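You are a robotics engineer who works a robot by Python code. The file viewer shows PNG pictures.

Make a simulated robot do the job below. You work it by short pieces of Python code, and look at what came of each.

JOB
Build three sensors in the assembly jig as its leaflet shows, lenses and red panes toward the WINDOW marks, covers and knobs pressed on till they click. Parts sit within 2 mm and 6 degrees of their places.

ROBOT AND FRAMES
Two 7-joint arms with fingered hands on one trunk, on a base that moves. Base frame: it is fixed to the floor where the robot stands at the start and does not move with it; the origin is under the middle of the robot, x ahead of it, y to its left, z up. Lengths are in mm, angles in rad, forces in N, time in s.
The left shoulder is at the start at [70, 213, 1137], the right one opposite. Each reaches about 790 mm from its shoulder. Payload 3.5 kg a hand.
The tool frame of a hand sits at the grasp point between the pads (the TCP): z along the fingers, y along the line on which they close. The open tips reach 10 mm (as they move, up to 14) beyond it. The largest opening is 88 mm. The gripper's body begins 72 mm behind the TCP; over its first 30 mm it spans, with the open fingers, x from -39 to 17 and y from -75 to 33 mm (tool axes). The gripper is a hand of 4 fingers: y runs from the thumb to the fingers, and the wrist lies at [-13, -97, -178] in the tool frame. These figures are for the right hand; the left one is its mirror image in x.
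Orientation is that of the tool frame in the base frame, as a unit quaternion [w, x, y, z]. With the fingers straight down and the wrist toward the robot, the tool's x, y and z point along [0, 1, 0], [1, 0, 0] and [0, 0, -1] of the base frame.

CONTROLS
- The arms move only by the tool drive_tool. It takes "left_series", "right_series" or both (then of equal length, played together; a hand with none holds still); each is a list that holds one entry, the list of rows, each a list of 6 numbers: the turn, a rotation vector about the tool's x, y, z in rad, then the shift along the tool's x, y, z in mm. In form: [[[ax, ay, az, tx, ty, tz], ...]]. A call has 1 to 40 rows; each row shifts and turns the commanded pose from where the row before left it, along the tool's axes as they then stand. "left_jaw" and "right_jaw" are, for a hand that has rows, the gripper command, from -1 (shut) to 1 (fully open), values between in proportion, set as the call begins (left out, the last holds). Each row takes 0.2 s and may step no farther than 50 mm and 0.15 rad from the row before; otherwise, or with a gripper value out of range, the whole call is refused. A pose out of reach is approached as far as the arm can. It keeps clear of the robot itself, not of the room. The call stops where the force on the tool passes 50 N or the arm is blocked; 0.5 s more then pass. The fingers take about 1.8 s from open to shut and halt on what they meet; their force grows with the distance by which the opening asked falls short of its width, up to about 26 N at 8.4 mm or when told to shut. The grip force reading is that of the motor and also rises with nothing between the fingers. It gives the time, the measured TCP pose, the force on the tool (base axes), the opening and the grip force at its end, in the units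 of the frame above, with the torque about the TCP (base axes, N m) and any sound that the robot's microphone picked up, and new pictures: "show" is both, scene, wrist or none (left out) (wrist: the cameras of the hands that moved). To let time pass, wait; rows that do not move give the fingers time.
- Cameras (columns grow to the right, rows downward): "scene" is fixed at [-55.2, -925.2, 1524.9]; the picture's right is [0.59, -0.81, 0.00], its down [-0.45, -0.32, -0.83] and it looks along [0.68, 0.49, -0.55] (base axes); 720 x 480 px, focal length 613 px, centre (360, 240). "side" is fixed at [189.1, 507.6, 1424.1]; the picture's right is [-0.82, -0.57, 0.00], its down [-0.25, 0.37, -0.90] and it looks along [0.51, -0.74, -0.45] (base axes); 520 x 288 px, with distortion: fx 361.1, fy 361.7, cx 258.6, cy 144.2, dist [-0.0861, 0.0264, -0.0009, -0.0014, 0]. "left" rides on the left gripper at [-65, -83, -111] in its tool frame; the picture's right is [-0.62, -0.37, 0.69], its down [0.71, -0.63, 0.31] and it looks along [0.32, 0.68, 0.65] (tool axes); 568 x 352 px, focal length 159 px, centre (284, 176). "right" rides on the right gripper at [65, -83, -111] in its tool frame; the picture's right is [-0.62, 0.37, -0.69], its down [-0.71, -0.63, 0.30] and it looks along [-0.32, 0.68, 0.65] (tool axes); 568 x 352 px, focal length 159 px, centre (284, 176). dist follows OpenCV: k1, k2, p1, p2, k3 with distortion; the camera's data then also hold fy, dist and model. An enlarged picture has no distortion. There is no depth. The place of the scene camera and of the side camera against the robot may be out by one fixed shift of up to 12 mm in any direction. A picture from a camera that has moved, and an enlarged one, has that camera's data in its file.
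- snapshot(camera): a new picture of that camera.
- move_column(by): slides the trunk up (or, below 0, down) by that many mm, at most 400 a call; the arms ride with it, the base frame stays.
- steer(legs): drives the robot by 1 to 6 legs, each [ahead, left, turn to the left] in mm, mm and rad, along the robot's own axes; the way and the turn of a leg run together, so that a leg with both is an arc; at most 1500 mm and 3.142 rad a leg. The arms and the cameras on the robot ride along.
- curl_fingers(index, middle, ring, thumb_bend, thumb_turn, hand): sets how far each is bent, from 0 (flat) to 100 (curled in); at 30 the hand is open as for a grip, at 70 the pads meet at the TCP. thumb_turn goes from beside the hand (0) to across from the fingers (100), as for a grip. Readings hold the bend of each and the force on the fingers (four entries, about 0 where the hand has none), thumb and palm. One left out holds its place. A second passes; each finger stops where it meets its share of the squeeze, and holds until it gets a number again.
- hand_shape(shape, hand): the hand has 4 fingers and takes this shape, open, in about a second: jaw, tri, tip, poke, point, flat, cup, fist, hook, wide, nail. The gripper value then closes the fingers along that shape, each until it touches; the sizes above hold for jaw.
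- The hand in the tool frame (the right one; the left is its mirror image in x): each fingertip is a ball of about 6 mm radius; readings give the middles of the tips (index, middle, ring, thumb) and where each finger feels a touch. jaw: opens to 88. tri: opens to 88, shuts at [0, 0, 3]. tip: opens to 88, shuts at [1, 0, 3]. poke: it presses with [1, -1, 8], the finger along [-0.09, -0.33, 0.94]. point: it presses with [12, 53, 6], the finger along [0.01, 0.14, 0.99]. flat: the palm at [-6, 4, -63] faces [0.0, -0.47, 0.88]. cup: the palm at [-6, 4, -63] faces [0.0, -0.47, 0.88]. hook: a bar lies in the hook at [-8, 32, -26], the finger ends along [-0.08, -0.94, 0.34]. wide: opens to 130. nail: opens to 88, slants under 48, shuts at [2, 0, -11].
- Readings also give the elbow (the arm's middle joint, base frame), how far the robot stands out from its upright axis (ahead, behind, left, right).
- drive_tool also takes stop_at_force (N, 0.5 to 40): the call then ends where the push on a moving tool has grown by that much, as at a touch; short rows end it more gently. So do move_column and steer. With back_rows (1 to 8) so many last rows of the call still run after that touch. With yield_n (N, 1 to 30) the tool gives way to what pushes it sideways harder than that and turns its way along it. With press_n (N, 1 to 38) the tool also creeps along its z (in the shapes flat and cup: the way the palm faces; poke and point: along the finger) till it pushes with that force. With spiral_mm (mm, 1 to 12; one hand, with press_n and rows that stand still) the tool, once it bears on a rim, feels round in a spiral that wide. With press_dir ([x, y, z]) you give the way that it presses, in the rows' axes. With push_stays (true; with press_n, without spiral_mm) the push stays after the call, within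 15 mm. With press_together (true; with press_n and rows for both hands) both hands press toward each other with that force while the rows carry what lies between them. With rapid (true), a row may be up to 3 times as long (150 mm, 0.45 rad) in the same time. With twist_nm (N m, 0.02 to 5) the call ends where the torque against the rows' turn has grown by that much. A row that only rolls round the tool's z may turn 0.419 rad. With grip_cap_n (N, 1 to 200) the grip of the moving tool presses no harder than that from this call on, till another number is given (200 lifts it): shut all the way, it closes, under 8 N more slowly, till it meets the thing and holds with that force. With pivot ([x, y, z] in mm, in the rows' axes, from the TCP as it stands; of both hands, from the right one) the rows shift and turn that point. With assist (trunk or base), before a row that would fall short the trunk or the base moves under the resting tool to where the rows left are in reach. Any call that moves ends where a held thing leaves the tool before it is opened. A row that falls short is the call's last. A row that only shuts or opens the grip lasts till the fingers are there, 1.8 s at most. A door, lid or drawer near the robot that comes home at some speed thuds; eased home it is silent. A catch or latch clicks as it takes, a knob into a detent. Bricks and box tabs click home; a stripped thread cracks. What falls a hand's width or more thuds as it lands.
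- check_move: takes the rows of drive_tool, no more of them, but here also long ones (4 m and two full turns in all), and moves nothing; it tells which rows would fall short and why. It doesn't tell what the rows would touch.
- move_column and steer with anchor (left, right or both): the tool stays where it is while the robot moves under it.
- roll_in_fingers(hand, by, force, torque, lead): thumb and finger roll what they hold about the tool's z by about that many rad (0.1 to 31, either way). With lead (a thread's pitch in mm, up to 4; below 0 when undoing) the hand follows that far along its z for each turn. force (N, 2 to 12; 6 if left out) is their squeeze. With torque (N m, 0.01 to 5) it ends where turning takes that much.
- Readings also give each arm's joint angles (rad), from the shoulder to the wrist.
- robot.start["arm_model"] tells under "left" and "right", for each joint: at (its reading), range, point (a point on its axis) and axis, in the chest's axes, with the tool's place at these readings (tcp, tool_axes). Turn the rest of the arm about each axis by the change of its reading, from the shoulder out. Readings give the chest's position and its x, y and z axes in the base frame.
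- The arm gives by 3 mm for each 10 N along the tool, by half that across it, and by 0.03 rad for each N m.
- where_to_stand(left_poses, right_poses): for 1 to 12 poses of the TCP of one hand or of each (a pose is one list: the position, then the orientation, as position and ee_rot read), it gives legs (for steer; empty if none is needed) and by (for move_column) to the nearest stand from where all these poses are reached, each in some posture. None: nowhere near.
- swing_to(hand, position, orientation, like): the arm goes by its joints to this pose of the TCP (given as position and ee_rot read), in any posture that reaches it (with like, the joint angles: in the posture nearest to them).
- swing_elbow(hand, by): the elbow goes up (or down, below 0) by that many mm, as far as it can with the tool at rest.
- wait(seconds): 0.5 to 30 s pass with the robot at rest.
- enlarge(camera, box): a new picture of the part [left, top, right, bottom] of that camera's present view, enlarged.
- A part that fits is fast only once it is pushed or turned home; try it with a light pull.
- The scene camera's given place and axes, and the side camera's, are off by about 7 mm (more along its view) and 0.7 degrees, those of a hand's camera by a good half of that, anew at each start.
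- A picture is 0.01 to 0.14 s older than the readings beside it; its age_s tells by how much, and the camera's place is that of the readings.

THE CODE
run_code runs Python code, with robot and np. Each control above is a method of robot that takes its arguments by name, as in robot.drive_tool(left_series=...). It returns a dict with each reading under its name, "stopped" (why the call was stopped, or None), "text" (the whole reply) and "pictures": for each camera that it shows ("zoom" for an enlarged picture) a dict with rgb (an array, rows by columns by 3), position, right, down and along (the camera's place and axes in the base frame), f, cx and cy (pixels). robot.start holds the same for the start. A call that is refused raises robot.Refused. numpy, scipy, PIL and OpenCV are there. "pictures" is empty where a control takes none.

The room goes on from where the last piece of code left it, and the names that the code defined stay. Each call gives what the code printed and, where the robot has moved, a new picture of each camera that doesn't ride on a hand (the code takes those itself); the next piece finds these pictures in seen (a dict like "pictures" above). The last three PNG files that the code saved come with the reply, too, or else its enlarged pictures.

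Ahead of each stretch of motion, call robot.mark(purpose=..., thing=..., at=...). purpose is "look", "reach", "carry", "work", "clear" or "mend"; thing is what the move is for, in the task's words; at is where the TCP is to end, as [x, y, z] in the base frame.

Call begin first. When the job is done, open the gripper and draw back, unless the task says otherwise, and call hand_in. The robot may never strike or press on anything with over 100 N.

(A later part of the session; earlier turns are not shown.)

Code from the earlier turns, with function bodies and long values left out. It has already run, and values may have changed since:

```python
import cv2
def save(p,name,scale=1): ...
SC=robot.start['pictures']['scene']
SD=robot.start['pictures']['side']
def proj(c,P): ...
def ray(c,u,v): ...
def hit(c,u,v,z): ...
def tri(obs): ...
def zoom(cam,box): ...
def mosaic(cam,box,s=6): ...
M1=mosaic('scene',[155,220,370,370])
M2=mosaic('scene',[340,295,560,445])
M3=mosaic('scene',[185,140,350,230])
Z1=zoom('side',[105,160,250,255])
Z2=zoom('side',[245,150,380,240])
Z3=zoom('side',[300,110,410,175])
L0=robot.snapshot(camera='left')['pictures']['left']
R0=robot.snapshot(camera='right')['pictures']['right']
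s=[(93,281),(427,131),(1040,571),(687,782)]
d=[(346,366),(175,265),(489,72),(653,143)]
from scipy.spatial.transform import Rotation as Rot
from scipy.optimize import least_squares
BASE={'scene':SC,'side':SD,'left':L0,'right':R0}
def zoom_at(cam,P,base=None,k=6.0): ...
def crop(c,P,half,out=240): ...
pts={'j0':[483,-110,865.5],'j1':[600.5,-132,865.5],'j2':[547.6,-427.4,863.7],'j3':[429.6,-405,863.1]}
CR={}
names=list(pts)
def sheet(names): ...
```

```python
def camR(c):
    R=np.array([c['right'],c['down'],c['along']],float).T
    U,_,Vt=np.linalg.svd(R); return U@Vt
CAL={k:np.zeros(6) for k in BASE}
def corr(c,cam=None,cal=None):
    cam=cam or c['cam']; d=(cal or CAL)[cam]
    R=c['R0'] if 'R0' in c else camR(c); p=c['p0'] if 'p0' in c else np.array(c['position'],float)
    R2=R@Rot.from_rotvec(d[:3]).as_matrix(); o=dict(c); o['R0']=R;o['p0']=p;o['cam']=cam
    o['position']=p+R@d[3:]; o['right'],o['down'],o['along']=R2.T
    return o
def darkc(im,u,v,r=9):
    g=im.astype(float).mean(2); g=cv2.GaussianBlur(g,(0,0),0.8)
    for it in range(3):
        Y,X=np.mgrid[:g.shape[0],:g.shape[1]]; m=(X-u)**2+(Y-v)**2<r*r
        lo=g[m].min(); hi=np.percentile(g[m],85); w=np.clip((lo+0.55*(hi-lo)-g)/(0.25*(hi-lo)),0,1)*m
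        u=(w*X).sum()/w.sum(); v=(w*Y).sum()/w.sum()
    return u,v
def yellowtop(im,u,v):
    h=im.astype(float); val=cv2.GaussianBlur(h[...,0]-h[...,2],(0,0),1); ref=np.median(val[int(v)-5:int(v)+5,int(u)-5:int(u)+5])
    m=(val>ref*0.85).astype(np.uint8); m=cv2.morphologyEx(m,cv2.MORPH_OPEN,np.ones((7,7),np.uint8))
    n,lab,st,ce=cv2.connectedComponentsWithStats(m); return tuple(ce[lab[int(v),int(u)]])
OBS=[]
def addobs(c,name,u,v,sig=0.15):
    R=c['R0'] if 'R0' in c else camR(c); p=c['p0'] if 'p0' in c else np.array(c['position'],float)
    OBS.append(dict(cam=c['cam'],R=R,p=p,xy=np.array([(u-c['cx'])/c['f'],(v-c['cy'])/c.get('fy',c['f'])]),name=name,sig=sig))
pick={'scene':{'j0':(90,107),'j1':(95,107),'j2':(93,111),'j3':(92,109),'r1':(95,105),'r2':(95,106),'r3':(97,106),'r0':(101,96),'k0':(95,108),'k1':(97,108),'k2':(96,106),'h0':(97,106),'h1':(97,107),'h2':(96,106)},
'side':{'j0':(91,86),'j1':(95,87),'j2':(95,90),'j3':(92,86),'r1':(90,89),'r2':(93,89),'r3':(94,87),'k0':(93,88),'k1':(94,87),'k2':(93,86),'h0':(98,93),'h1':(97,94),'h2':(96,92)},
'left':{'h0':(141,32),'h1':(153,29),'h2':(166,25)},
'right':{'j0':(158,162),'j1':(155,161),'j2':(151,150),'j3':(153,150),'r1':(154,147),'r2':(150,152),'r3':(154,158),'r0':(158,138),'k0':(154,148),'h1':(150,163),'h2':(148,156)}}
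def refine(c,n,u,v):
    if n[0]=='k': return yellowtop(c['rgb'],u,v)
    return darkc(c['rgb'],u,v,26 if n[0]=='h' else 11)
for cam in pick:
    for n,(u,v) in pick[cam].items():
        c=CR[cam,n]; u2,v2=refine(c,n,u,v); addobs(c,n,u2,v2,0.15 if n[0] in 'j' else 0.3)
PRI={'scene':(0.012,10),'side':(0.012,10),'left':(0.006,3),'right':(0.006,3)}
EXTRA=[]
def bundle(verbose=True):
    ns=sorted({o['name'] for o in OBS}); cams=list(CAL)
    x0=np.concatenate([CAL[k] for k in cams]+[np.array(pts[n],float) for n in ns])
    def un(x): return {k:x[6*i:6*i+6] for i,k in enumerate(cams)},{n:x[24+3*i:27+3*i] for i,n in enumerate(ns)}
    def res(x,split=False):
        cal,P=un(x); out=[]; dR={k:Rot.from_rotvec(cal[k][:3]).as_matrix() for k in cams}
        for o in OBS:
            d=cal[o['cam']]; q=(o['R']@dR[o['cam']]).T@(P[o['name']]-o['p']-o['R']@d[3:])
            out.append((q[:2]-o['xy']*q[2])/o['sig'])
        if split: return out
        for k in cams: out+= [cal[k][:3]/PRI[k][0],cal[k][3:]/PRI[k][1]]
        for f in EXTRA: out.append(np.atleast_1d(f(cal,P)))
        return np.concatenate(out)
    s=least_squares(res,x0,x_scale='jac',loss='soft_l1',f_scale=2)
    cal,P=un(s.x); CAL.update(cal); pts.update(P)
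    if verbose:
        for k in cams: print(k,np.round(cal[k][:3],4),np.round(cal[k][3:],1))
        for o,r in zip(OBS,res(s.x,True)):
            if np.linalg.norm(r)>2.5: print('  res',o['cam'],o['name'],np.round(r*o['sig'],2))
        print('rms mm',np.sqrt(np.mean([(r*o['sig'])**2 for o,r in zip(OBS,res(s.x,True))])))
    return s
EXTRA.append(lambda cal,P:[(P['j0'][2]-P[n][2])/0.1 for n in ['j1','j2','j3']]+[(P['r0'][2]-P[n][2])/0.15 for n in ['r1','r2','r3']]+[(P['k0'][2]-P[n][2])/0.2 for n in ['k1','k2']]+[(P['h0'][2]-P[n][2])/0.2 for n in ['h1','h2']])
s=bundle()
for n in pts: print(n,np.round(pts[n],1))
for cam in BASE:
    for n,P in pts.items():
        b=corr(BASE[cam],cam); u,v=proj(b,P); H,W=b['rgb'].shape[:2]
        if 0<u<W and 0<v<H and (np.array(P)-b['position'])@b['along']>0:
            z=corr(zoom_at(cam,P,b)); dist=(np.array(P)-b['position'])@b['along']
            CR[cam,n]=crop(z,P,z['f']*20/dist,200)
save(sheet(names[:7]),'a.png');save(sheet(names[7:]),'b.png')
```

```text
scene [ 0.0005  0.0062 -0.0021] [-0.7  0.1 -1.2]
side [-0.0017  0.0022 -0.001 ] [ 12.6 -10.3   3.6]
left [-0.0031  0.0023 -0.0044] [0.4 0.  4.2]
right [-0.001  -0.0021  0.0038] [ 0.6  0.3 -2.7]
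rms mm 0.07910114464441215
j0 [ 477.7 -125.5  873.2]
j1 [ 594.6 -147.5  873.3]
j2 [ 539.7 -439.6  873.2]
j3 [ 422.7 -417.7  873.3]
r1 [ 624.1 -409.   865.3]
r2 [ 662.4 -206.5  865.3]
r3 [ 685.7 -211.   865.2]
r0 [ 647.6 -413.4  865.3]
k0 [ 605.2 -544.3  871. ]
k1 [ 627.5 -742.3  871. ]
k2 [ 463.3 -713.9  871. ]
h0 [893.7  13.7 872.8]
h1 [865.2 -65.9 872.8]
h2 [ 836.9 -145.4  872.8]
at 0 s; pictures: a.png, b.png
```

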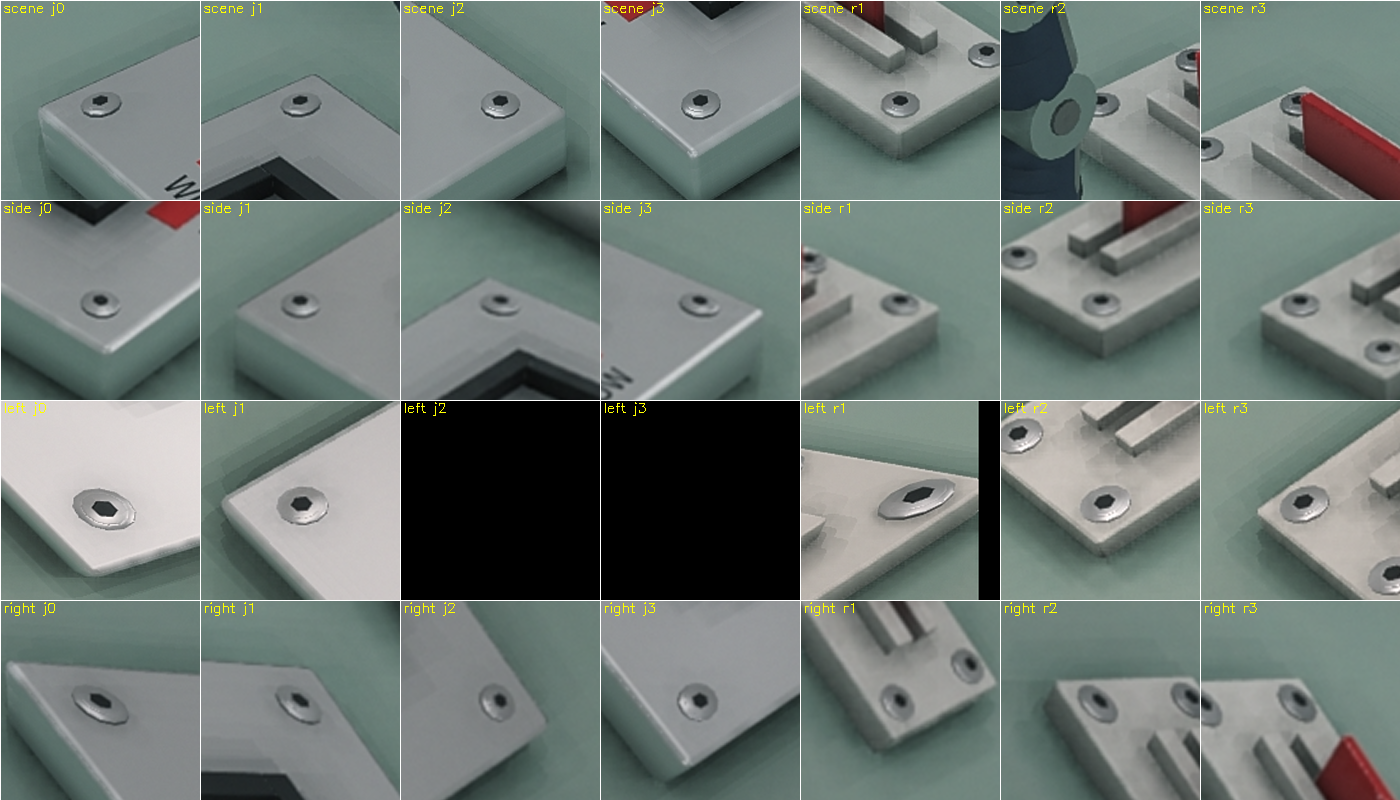

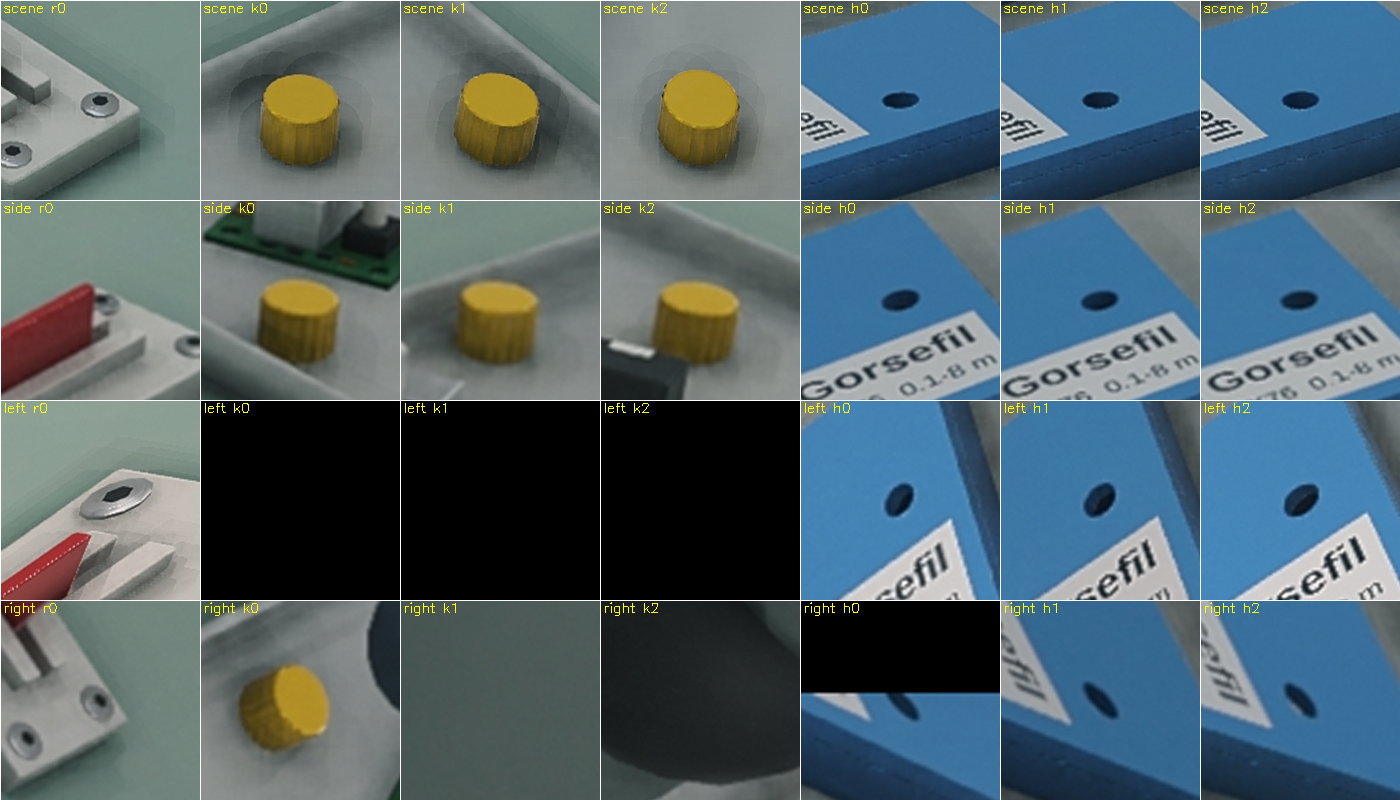

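```python
for n,(u,v) in {'j0':(105,109),'j1':(102,103),'r1':(118,96),'r2':(105,101),'r3':(104,101),'r0':(118,95)}.items():
    c=CR['left',n]; u2,v2=darkc(c['rgb'],u,v,20 if n in('r0','r1') else 16); addobs(c,n,u2,v2,0.15)
s=bundle()
for n in pts: print(n,np.round(pts[n],1))
print(np.linalg.norm(pts['j0']-pts['j1']),np.linalg.norm(pts['j0']-pts['j3']),np.linalg.norm(pts['j2']-pts['j3']),np.linalg.norm(pts['j2']-pts['j1']))
def Rz(a): return np.array([[np.cos(a),-np.sin(a),0],[np.sin(a),np.cos(a),0],[0,0,1]])
def ortho(c,C,yaw,hx,hy,s,grid=10):
    # top view: up = local x, left = local y
    H=int(2*hx*s);W=int(2*hy*s); V,U=np.mgrid[:H,:W]
    Lc=np.stack([hx-V/s,hy-U/s,0*U],-1); uv=proj(c,Lc@Rz(yaw).T+C).astype(np.float32)
    im=cv2.remap(c['rgb'],uv[...,0],uv[...,1],cv2.INTER_CUBIC)
    if grid:
        for x in np.arange(-(hx//grid)*grid,hx,grid):
            v=int(round((hx-x)*s)); cv2.line(im,(0,v),(8,v),(255,255,0),1); cv2.putText(im,'%g'%x,(10,v+4),0,0.35,(255,255,0),1)
            for y in np.arange(-(hy//grid)*grid,hy,grid): cv2.circle(im,(int(round((hy-y)*s)),v),1,(255,255,0),-1)
        for y in np.arange(-(hy//grid)*grid,hy,grid):
            u=int(round((hy-y)*s)); cv2.putText(im,'%g'%y,(u-8,12),0,0.35,(255,255,0),1)
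    return im
for m,cn in [(M1,'scene'),(M2,'scene'),(M3,'scene'),(Z1,'side'),(Z2,'side'),(Z3,'side')]: m['cam']=cn
def jigframe():
    JC=np.mean([pts['j%d'%i] for i in range(4)],0); d=pts['j0']+pts['j1']-pts['j2']-pts['j3']; return JC,np.arctan2(d[1],d[0])-np.pi/2
JC,JY=jigframe(); print(JC,np.degrees(JY))
# triangulate rail-top corners, marks
for a,b in [((362,461),(518,224)),((439,526),(527,236)),((806,452),(495,88)),((1087,577),(485,66)),((682,822),(675,146)),((686,863),(675,168))]:
    P,e=tri([(corr(M1),*a),(corr(Z2),b[0]/1.5,b[1]/1.5)]); print(np.round(Rz(-JY)@(P-JC),1),np.round(e,1))
save(ortho(corr(M1),JC+[0,0,2],JY,75,165,4.2),'a.png'); save(ortho(corr(Z2),JC+[0,0,2],JY,75,165,4.2),'b.png')
```

```text
scene [ 0.001   0.0072 -0.0015] [-1.4 -0.4 -2.3]
side [-0.0022  0.0031 -0.0005] [ 10.7 -11.8   1.7]
left [-0.0015 -0.0016 -0.0078] [1.6 0.2 5.2]
right [-0.0011 -0.002   0.0048] [ 1.1 -0.3 -3.3]
rms mm 0.07201693743539077
j0 [ 478.5 -124.9  874. ]
j1 [ 595.6 -146.9  874.1]
j2 [ 540.2 -439.4  874. ]
j3 [ 423.1 -417.4  874. ]
r1 [ 624.8 -408.9  866.1]
r2 [ 663.3 -206.1  866.1]
r3 [ 686.8 -210.6  866. ]
r0 [ 648.2 -413.3  866.1]
k0 [ 605.7 -544.2  871.8]
k1 [ 627.8 -742.5  871.8]
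k2 [ 463.4 -713.9  871.8]
h0 [895.3  14.2 873.6]
h1 [866.8 -65.4 873.6]
h2 [ 838.4 -144.9  873.6]
119.13557931531395 297.71034736511456 119.16571490231325 297.67378062883085
[ 509.35850452 -282.13008197  874.04222397] -10.726032353220168
[-59.    0.5  13.8] [1.8 1.8]
[-51.7 -19.2  -4.9] [4.9 4.9]
[ 22.6 -94.4  27.3] [1.7 1.7]
[  68.9 -157.5   -2.9] [0.1 0.1]
[ -68.9 -158.3   -2.7] [0.8 0.8]
[ -70.1 -158.6  -17.2] [1.9 1.9]
at 0 s; pictures: a.png, b.png
```

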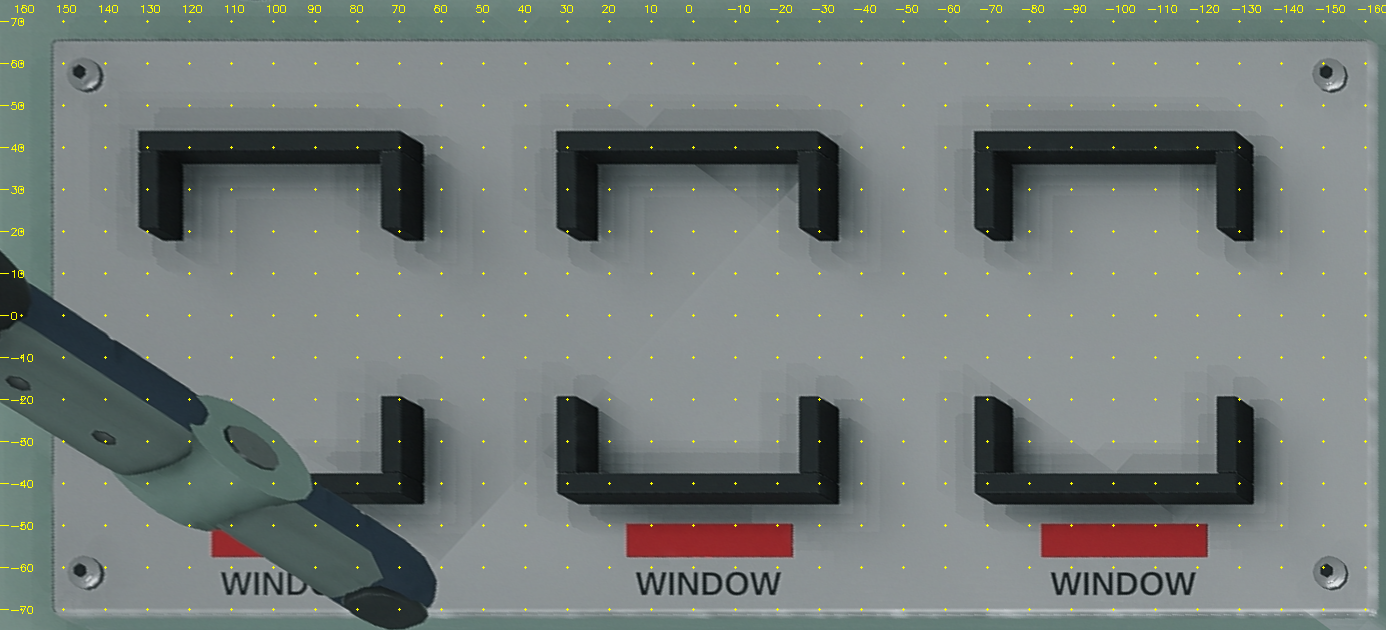

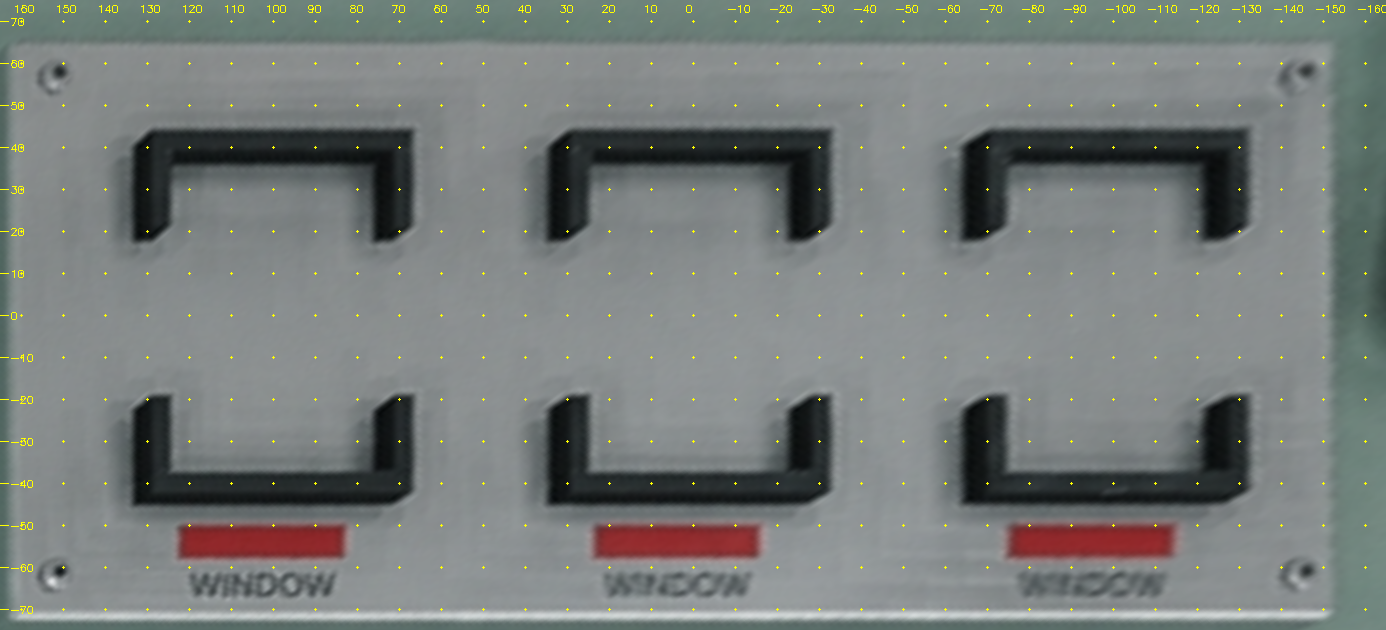

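```python
EXTRA.append(lambda cal,P:[(np.linalg.norm(P[a]-P[b])-L)/0.15 for a,b,L in [('j0','j1',120),('j2','j3',120),('j0','j3',300),('j1','j2',300)]])
s=bundle(); JC,JY=jigframe(); print(JC,np.degrees(JY))
for n in pts: print(n,np.round(pts[n],1))
def q2R(q): return Rot.from_quat([q[1],q[2],q[3],q[0]]).as_matrix()
def R2q(R): x,y,z,w=Rot.from_matrix(R).as_quat(); return [float(w),float(x),float(y),float(z)]
def tool(r,h): return np.array(r[h+'_position'],float),q2R(r[h+'_ee_rot'])
def drawball(im,c,P,rad,col=(255,255,0)):
    d=P-c['position']; D=np.linalg.norm(d); d/=D; a=np.cross(d,[0,0,1.]); a/=np.linalg.norm(a); b=np.cross(d,a)
    t=np.linspace(0,2*np.pi,40); uv=proj(c,P+rad*(np.outer(np.cos(t),a)+np.outer(np.sin(t),b)))
    cv2.polylines(im,[np.int32(uv*16)],True,col,1,cv2.LINE_AA,4)
st=robot.start
rows=[]
for h in ['left','right']:
    p,R=tool(st,h); T=np.array(st[h+'_fingertips'])@R.T+p
    print(h,'mount',np.round(R.T@(BASE[h]['position']-p),2),np.round(R.T@camR(BASE[h]),4))
    row=[]
    for cam,i in [(h,3),(h,0),('scene',3),('scene',0),('side',3)]:
        b=corr(BASE[cam],cam); z=corr(zoom_at(cam,T[i],b)); dist=(T[i]-b['position'])@b['along']
        c=crop(z,T[i],z['f']*30/dist,300); im=c['rgb'].copy()
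        for t in T: drawball(im,c,t,6)
        row.append(im)
    rows.append(np.hstack(row))
save(np.vstack(rows),'a.png')
```

```text
scene [ 0.0009  0.0071 -0.0013] [ 1.3  1.  -7.5]
side [-0.0021  0.0034 -0.0005] [  7.9 -10.3  -3.1]
left [-0.0012 -0.0014 -0.0078] [0.5 0.4 7. ]
right [-0.0013 -0.0021  0.0049] [ 1.3  0.8 -2.8]
rms mm 0.07282416917288169
[ 511.00944222 -282.37750982  870.78833769] -10.732358058728744
j0 [ 480.  -123.9  870.8]
j1 [ 597.9 -146.1  870.8]
j2 [ 542.1 -440.9  870.8]
j3 [ 424.1 -418.6  870.8]
r1 [ 627.3 -410.1  862.7]
r2 [ 666.1 -205.8  862.8]
r3 [ 689.8 -210.3  862.7]
r0 [ 650.8 -414.5  862.7]
k0 [ 608.  -546.5  868.5]
k1 [ 630.2 -746.3  868.5]
k2 [ 464.6 -717.4  868.5]
h0 [899.8  16.1 870.4]
h1 [871.1 -64.1 870.4]
h2 [ 842.5 -144.2  870.4]
left mount [ -65.13  -82.76 -111.76] [[-0.6223  0.7136  0.3217]
 [-0.3694 -0.6301  0.683 ]
 [ 0.6901  0.3062  0.6557]]
right mount [  64.81  -82.41 -110.98] [[-0.618  -0.7157 -0.3253]
 [ 0.3675 -0.6287  0.6853]
 [-0.695   0.304   0.6516]]
at 0 s; pictures: a.png
```

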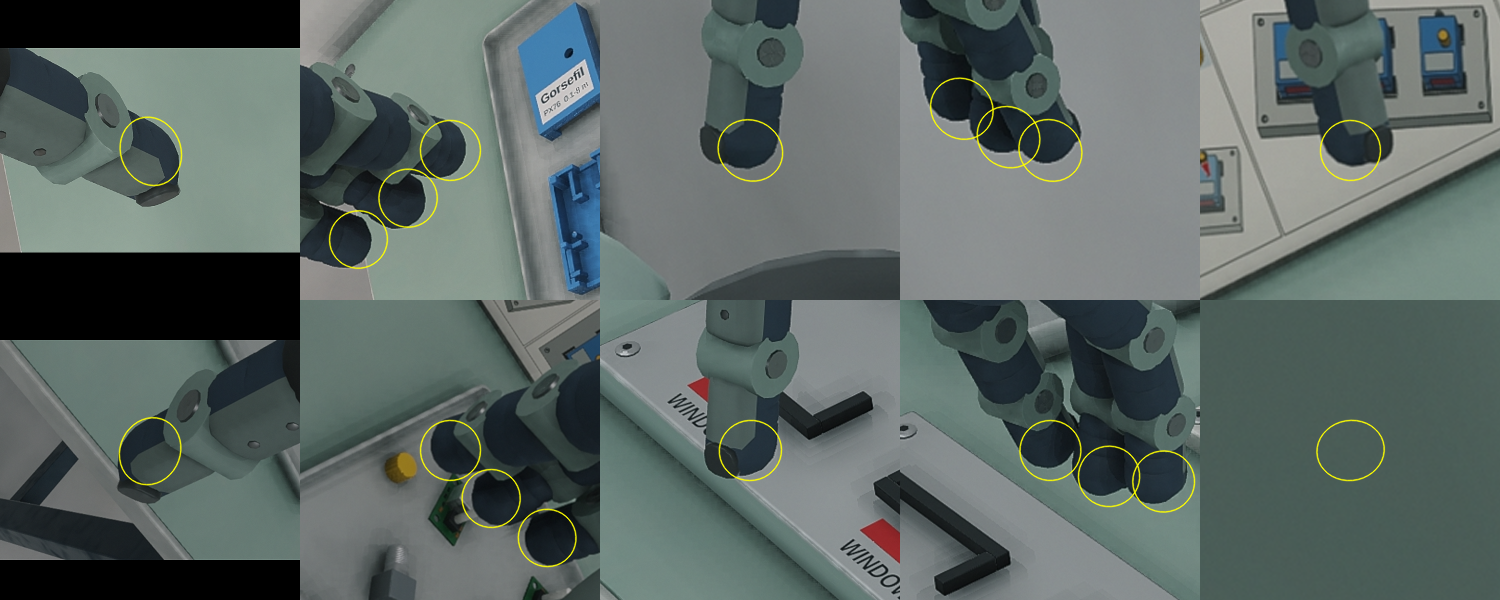

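```python
S0=corr(SC,'scene');D0=corr(SD,'side')
for n,(u,v) in {'FL':(46,198),'BL':(279,120),'F1':(200,352),'F2':(335,479),'BR':(719,327),'R2':(595,479),'leafL':(364,227),'leafR':(547,320)}.items(): print(n,np.round(hit(S0,u,v,853),0))
print('leaf top',np.round(tri([(S0,417,86),(D0,207,72)])[0]))
Zt=[corr(zoom_at('side',P,D0,4)) for P in [[820,-20,860]]]
save(ortho(corr(M3),np.array([820,-30,868.]),0,150,170,3,20),'a.png');save(ortho(Zt[0],np.array([820,-30,868.]),0,150,170,3,20),'b.png')
save(ortho(corr(M2),np.array([570,-660,872.]),0,150,170,3,20),'c.png')
```

```text
FL [505. 326. 853.]
BL [1146.  209.  853.]
F1 [ 370. -320.  853.]
F2 [ 313. -629.  853.]
BR [ 912. -970.  853.]
R2 [ 505. -895.  853.]
leafL [ 821. -316.  853.]
leafR [ 762. -733.  853.]
leaf top [ 963. -341. 1121.]
at 0 s; pictures: a.png, b.png, c.png
```

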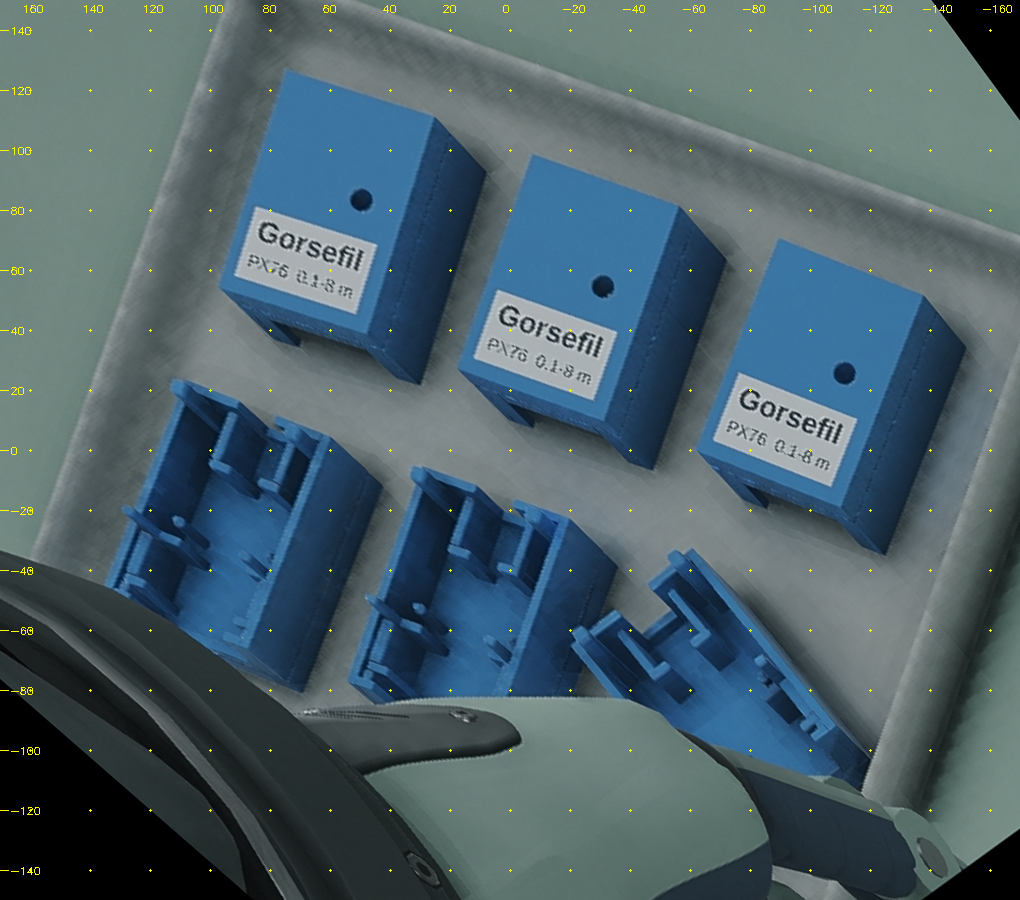

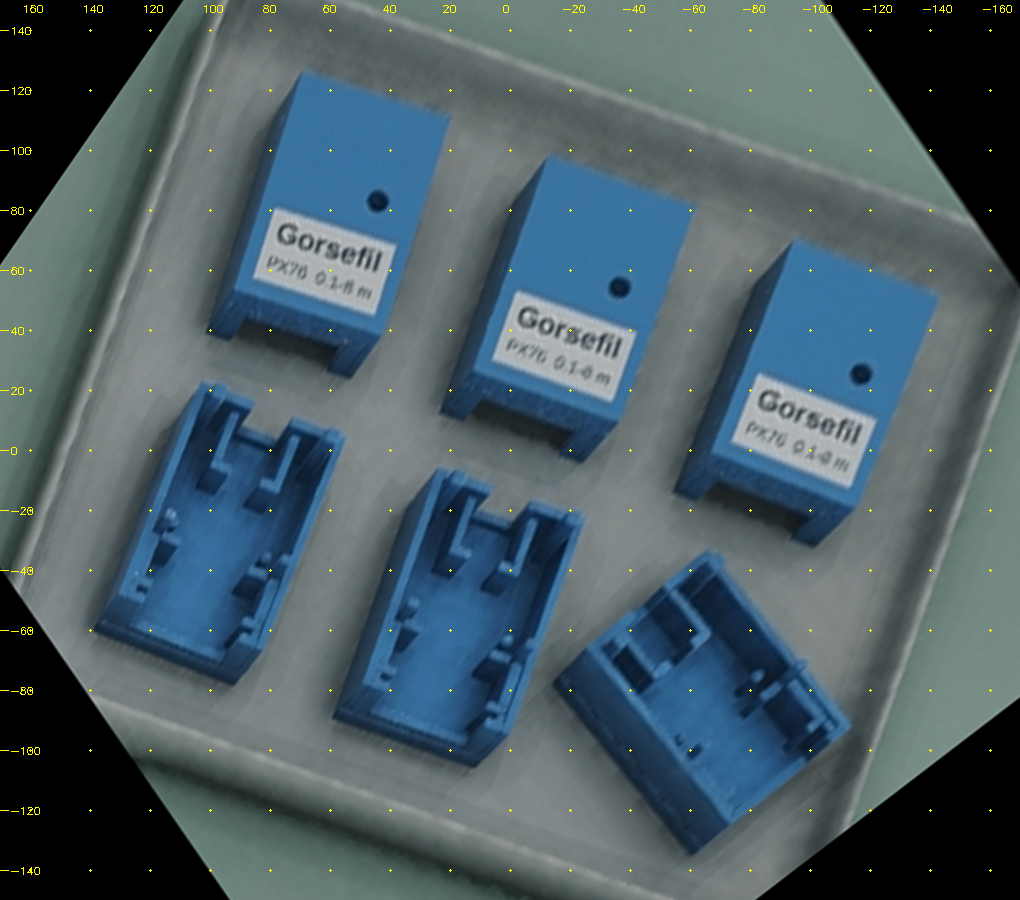

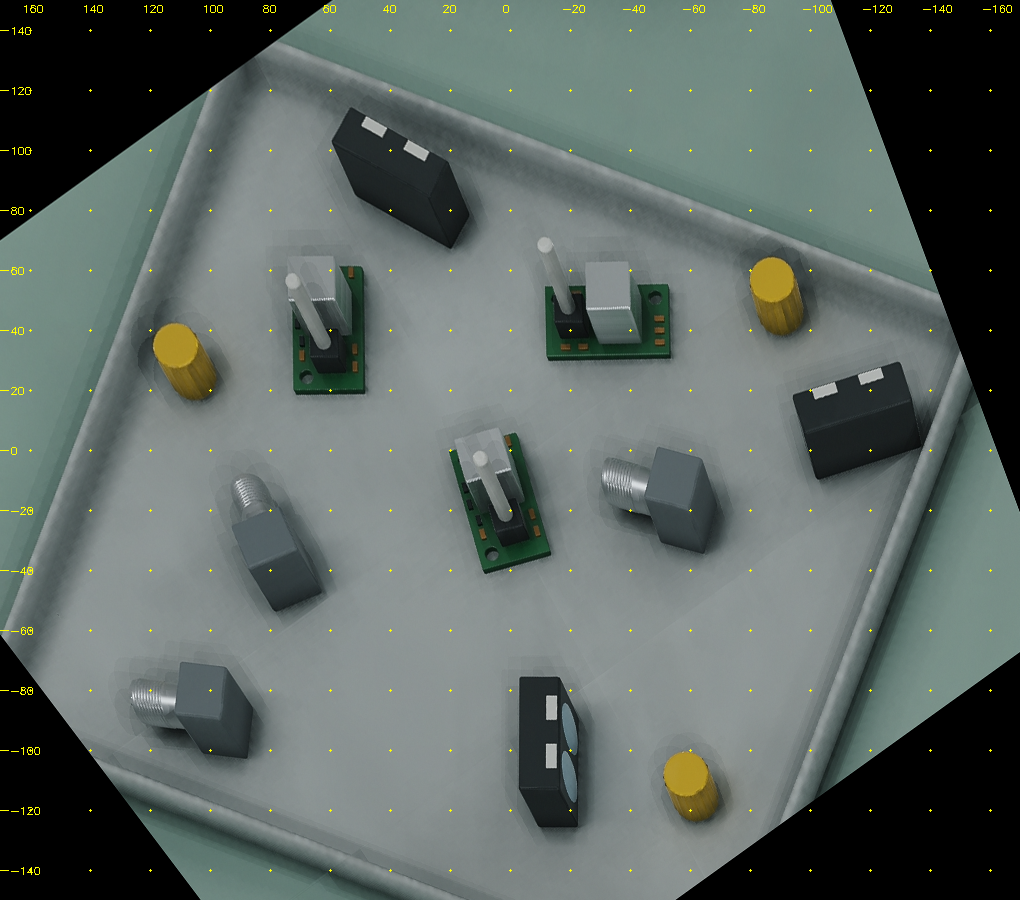

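```python
def look(cam,P,half,out=500,base=None):
    b=corr(base if base is not None else BASE[cam],cam); P=np.array(P,float)
    dist=(P-b['position'])@b['along']; H,W=b['rgb'].shape[:2]
    off=np.linalg.norm(P-b['position'])/dist
    k=min(6.0,H/(2*half*off*b['f']/dist)); k=max(k,1.0)
    z=corr(zoom_at(cam,P,b,k)); return virt(z,P,half,out)
def virt(c,P,half,out=500,up=(0,0,1)):
    # re-render as an upright pinhole camera aimed at P
    a=P-c['position']; D=np.linalg.norm(a); a=a/D; r=np.cross(a,up); r/=np.linalg.norm(r); d=np.cross(a,r); f=out/2*D/half
    Rv=np.array([r,d,a]).T; Kv=np.array([[f,0,out/2],[0,f,out/2],[0,0,1]]); K=np.array([[c['f'],0,c['cx']],[0,c.get('fy',c['f']),c['cy']],[0,0,1]])
    Hm=K@camR(c).T@Rv@np.linalg.inv(Kv)
    im=cv2.warpPerspective(c['rgb'],Hm,(out,out),flags=cv2.INTER_CUBIC|cv2.WARP_INVERSE_MAP)
    return dict(rgb=im,position=c['position'],right=r,down=d,along=a,f=f,cx=out/2,cy=out/2,src=c,cam=c['cam'],Hm=Hm)
def bright(im,g=0.7): return (255*(im/255.)**g).astype(np.uint8)
VB={}
for i,P in enumerate([[800,67,862],[771,-13,862],[738,-96,862]]):
    for cam in BASE:
        VB[i,cam]=look(cam,P,52,700)
save(bright(np.hstack([VB[2,'left']['rgb'],VB[1,'left']['rgb']])),'a.png')
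save(bright(np.hstack([VB[2,'side']['rgb'],VB[1,'side']['rgb']])),'b.png')
save(bright(np.hstack([VB[2,'right']['rgb'],VB[0,'scene']['rgb']])),'c.png')
```

```text
at 0 s; pictures: a.png, b.png, c.png
```

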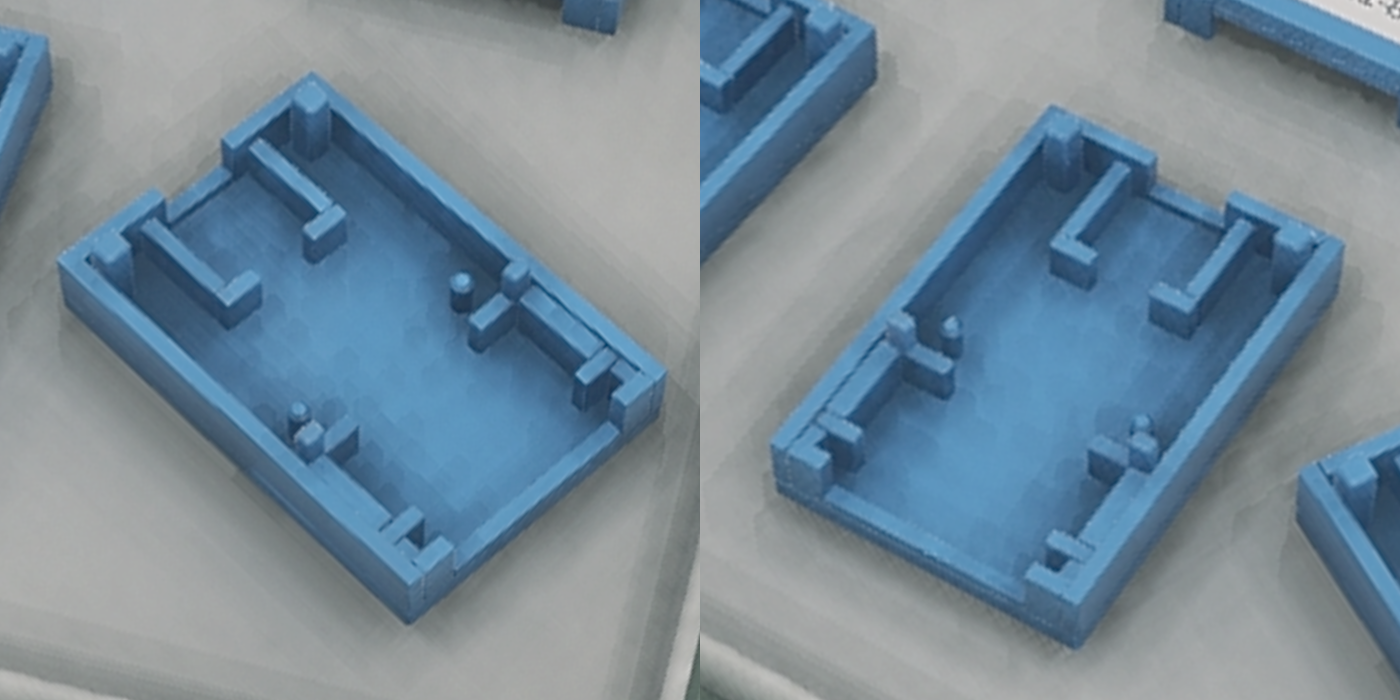

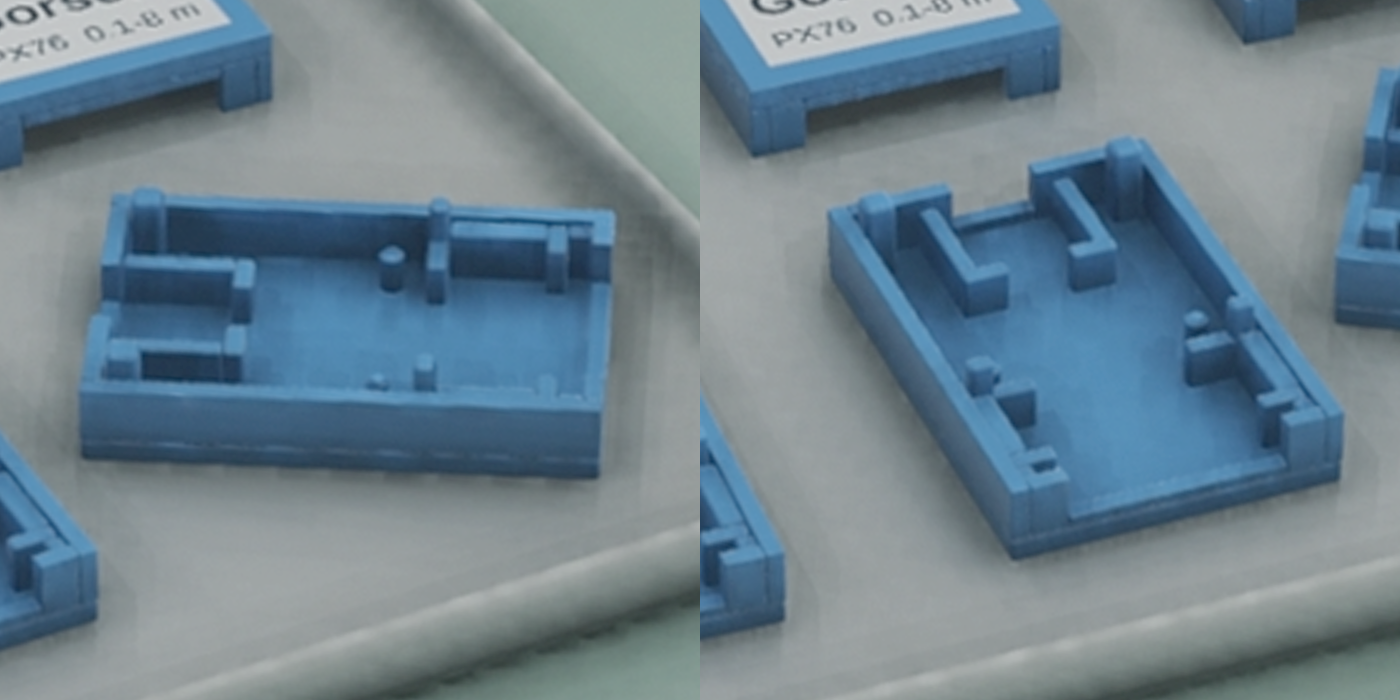

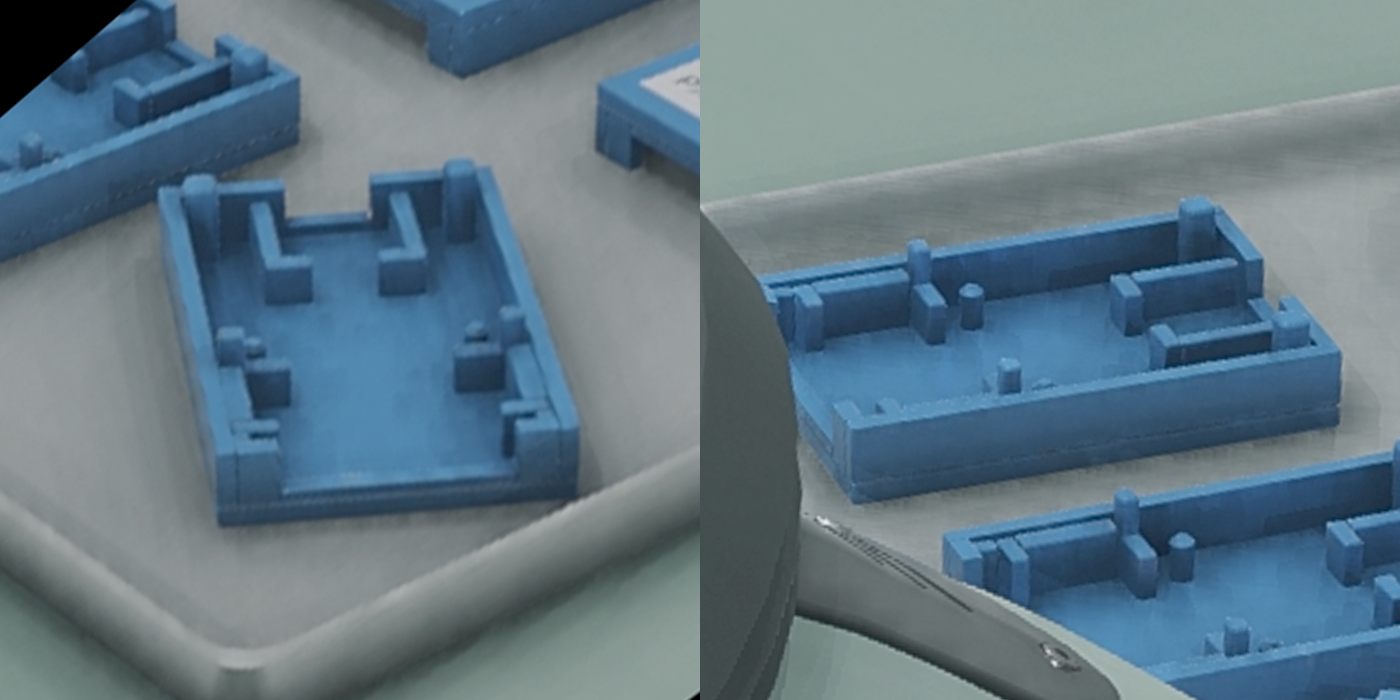

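```python
Fb={'BRt':[(312,73),(112,195),(492,167)],'BLt':[(60,262),(80,390),(160,187)],'FLt':[(410,590),(603,408),(217,449)],'FRt':[(666,373),(614,211),(578,428)],
'FLb':[(410,625),(598,477),(219,525)],'BLb':[(64,303),(82,458),None],'FRb':[(659,416),None,(578,497)],
'pinR':[(461,279),(392,251),(475,325)],'pinL':[(298,408),(377,378),(253,341)],
'postR':[(515,269),(440,204),(512,313)],'postL':[(310,434),None,(231,333)],'cpR':[(311,97),(149,193),(459,164)],'cpL':[(110,244),(122,346),(199,180)],
'lensribR_in_front':[(480,326),(445,266),(457,354)],'lensribL_in_front':[(358,427),(435,357),(290,372)],
'paneribR_in_front':[(585,381),(565,240),(503,412)],'paneribL_in_front':[(424,513),(556,377),(277,432)],
'jambR_in_front':[(625,409),(612,245),(520,433)],'jambL_in_front':[(453,547),None,(279,445)],
'conR_in_front':[(313,238),(252,278),(381,261)],'conL_in_front':[(260,279),(245,327),(312,265)],
'notchR_back':[(221,140),(103,263),(370,175)],'notchL_back':[(156,190),(92,317),(283,181)]}
PB={}
for n,l in Fb.items():
    PB[n]=tri([(VB[2,c],*uv) for c,uv in zip(['left','side','right'],l) if uv])
C=np.mean([PB[n][0] for n in ['BRt','BLt','FLt','FRt']],0); d=PB['BRt'][0]+PB['BLt'][0]-PB['FLt'][0]-PB['FRt'][0]; yw=np.arctan2(d[1],d[0])
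print(C,np.degrees(yw))
for n,(P,e) in PB.items(): print(n,np.round(Rz(-yw)@(P-C),1),np.round(e,1))
VP={}
for n,P in {'lens':[476,-670,864],'board':[560,-657,865],'con':[535,-575,864],'board2':[615,-690,865]}.items():
    for cam in ['scene','side']: VP[n,cam]=look(cam,P,30,450)
save(bright(np.vstack([np.hstack([VP[n,c]['rgb'] for n in ['lens','board','con']]) for c in ['scene','side']])),'a.png')
for cam in BASE: VP['pane',cam]=look(cam,[657,-310,868],35,500); VP['cover',cam]=look(cam,[845,-131,864],52,700)
save(bright(np.vstack([np.hstack([VP['pane',c]['rgb'] for c in cc]) for cc in [['scene','side'],['left','right']]])),'b.png')
save(bright(np.hstack([VP['cover',c]['rgb'] for c in ['scene','side']])),'c.png')
```

```text
[738.65818504 -97.30818805 870.2568573 ] 38.73353373610719
BRt [ 38.4 -25.9  -0.6] [0.2 0.  0.2]
BLt [37.6 25.9  0. ] [0.5 0.3 0.4]
FLt [-38.3  25.9   0.7] [0.6 0.2 0.6]
FRt [-37.7 -25.9  -0.1] [0.1 0.2 0.1]
FLb [-37.7  25.3 -12.2] [0.2 0.1 0.1]
BLb [ 38.   25.6 -12.4] [0.1 0.1]
FRb [-37.4 -26.1 -12.2] [0.2 0.2]
pinR [ -4.6 -16.5  -2.3] [0.1 0.1 0. ]
pinL [-4.7 16.4 -2.4] [0.1 0.1 0.1]
postR [-11.6 -20.7   3.6] [0.1 0.1 0.1]
postL [-12.   20.5   3.7] [0.1 0.1]
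cpR [ 32.1 -19.9   4.1] [0.1 0.  0.1]
cpL [32.1 20.3  4.2] [0.2 0.1 0.1]
lensribR_in_front [-12.8 -12.5  -2. ] [0.2 0.1 0.1]
lensribL_in_front [-13.1  12.   -2.3] [0.3 0.7 0.5]
paneribR_in_front [-30.8 -16.5  -0.1] [0.3 0.9 0.8]
paneribL_in_front [-30.7  15.9  -1.4] [0.4 0.2 0.3]
jambR_in_front [-37.7 -17.4  -0.4] [0.3 0.1 0.2]
jambL_in_front [-37.7  16.9   0.5] [0.3 0.3]
conR_in_front [15.3 -5.4 -1.5] [0.3 0.7 0.6]
conL_in_front [15.7  5.2 -2.3] [0.2 0.1 0.1]
notchR_back [37.8 -6.7 -0.1] [0.2 0.1 0.1]
notchL_back [37.9  6.7 -0.4] [0.3 0.2 0.2]
at 0 s; pictures: a.png, b.png, c.png
```

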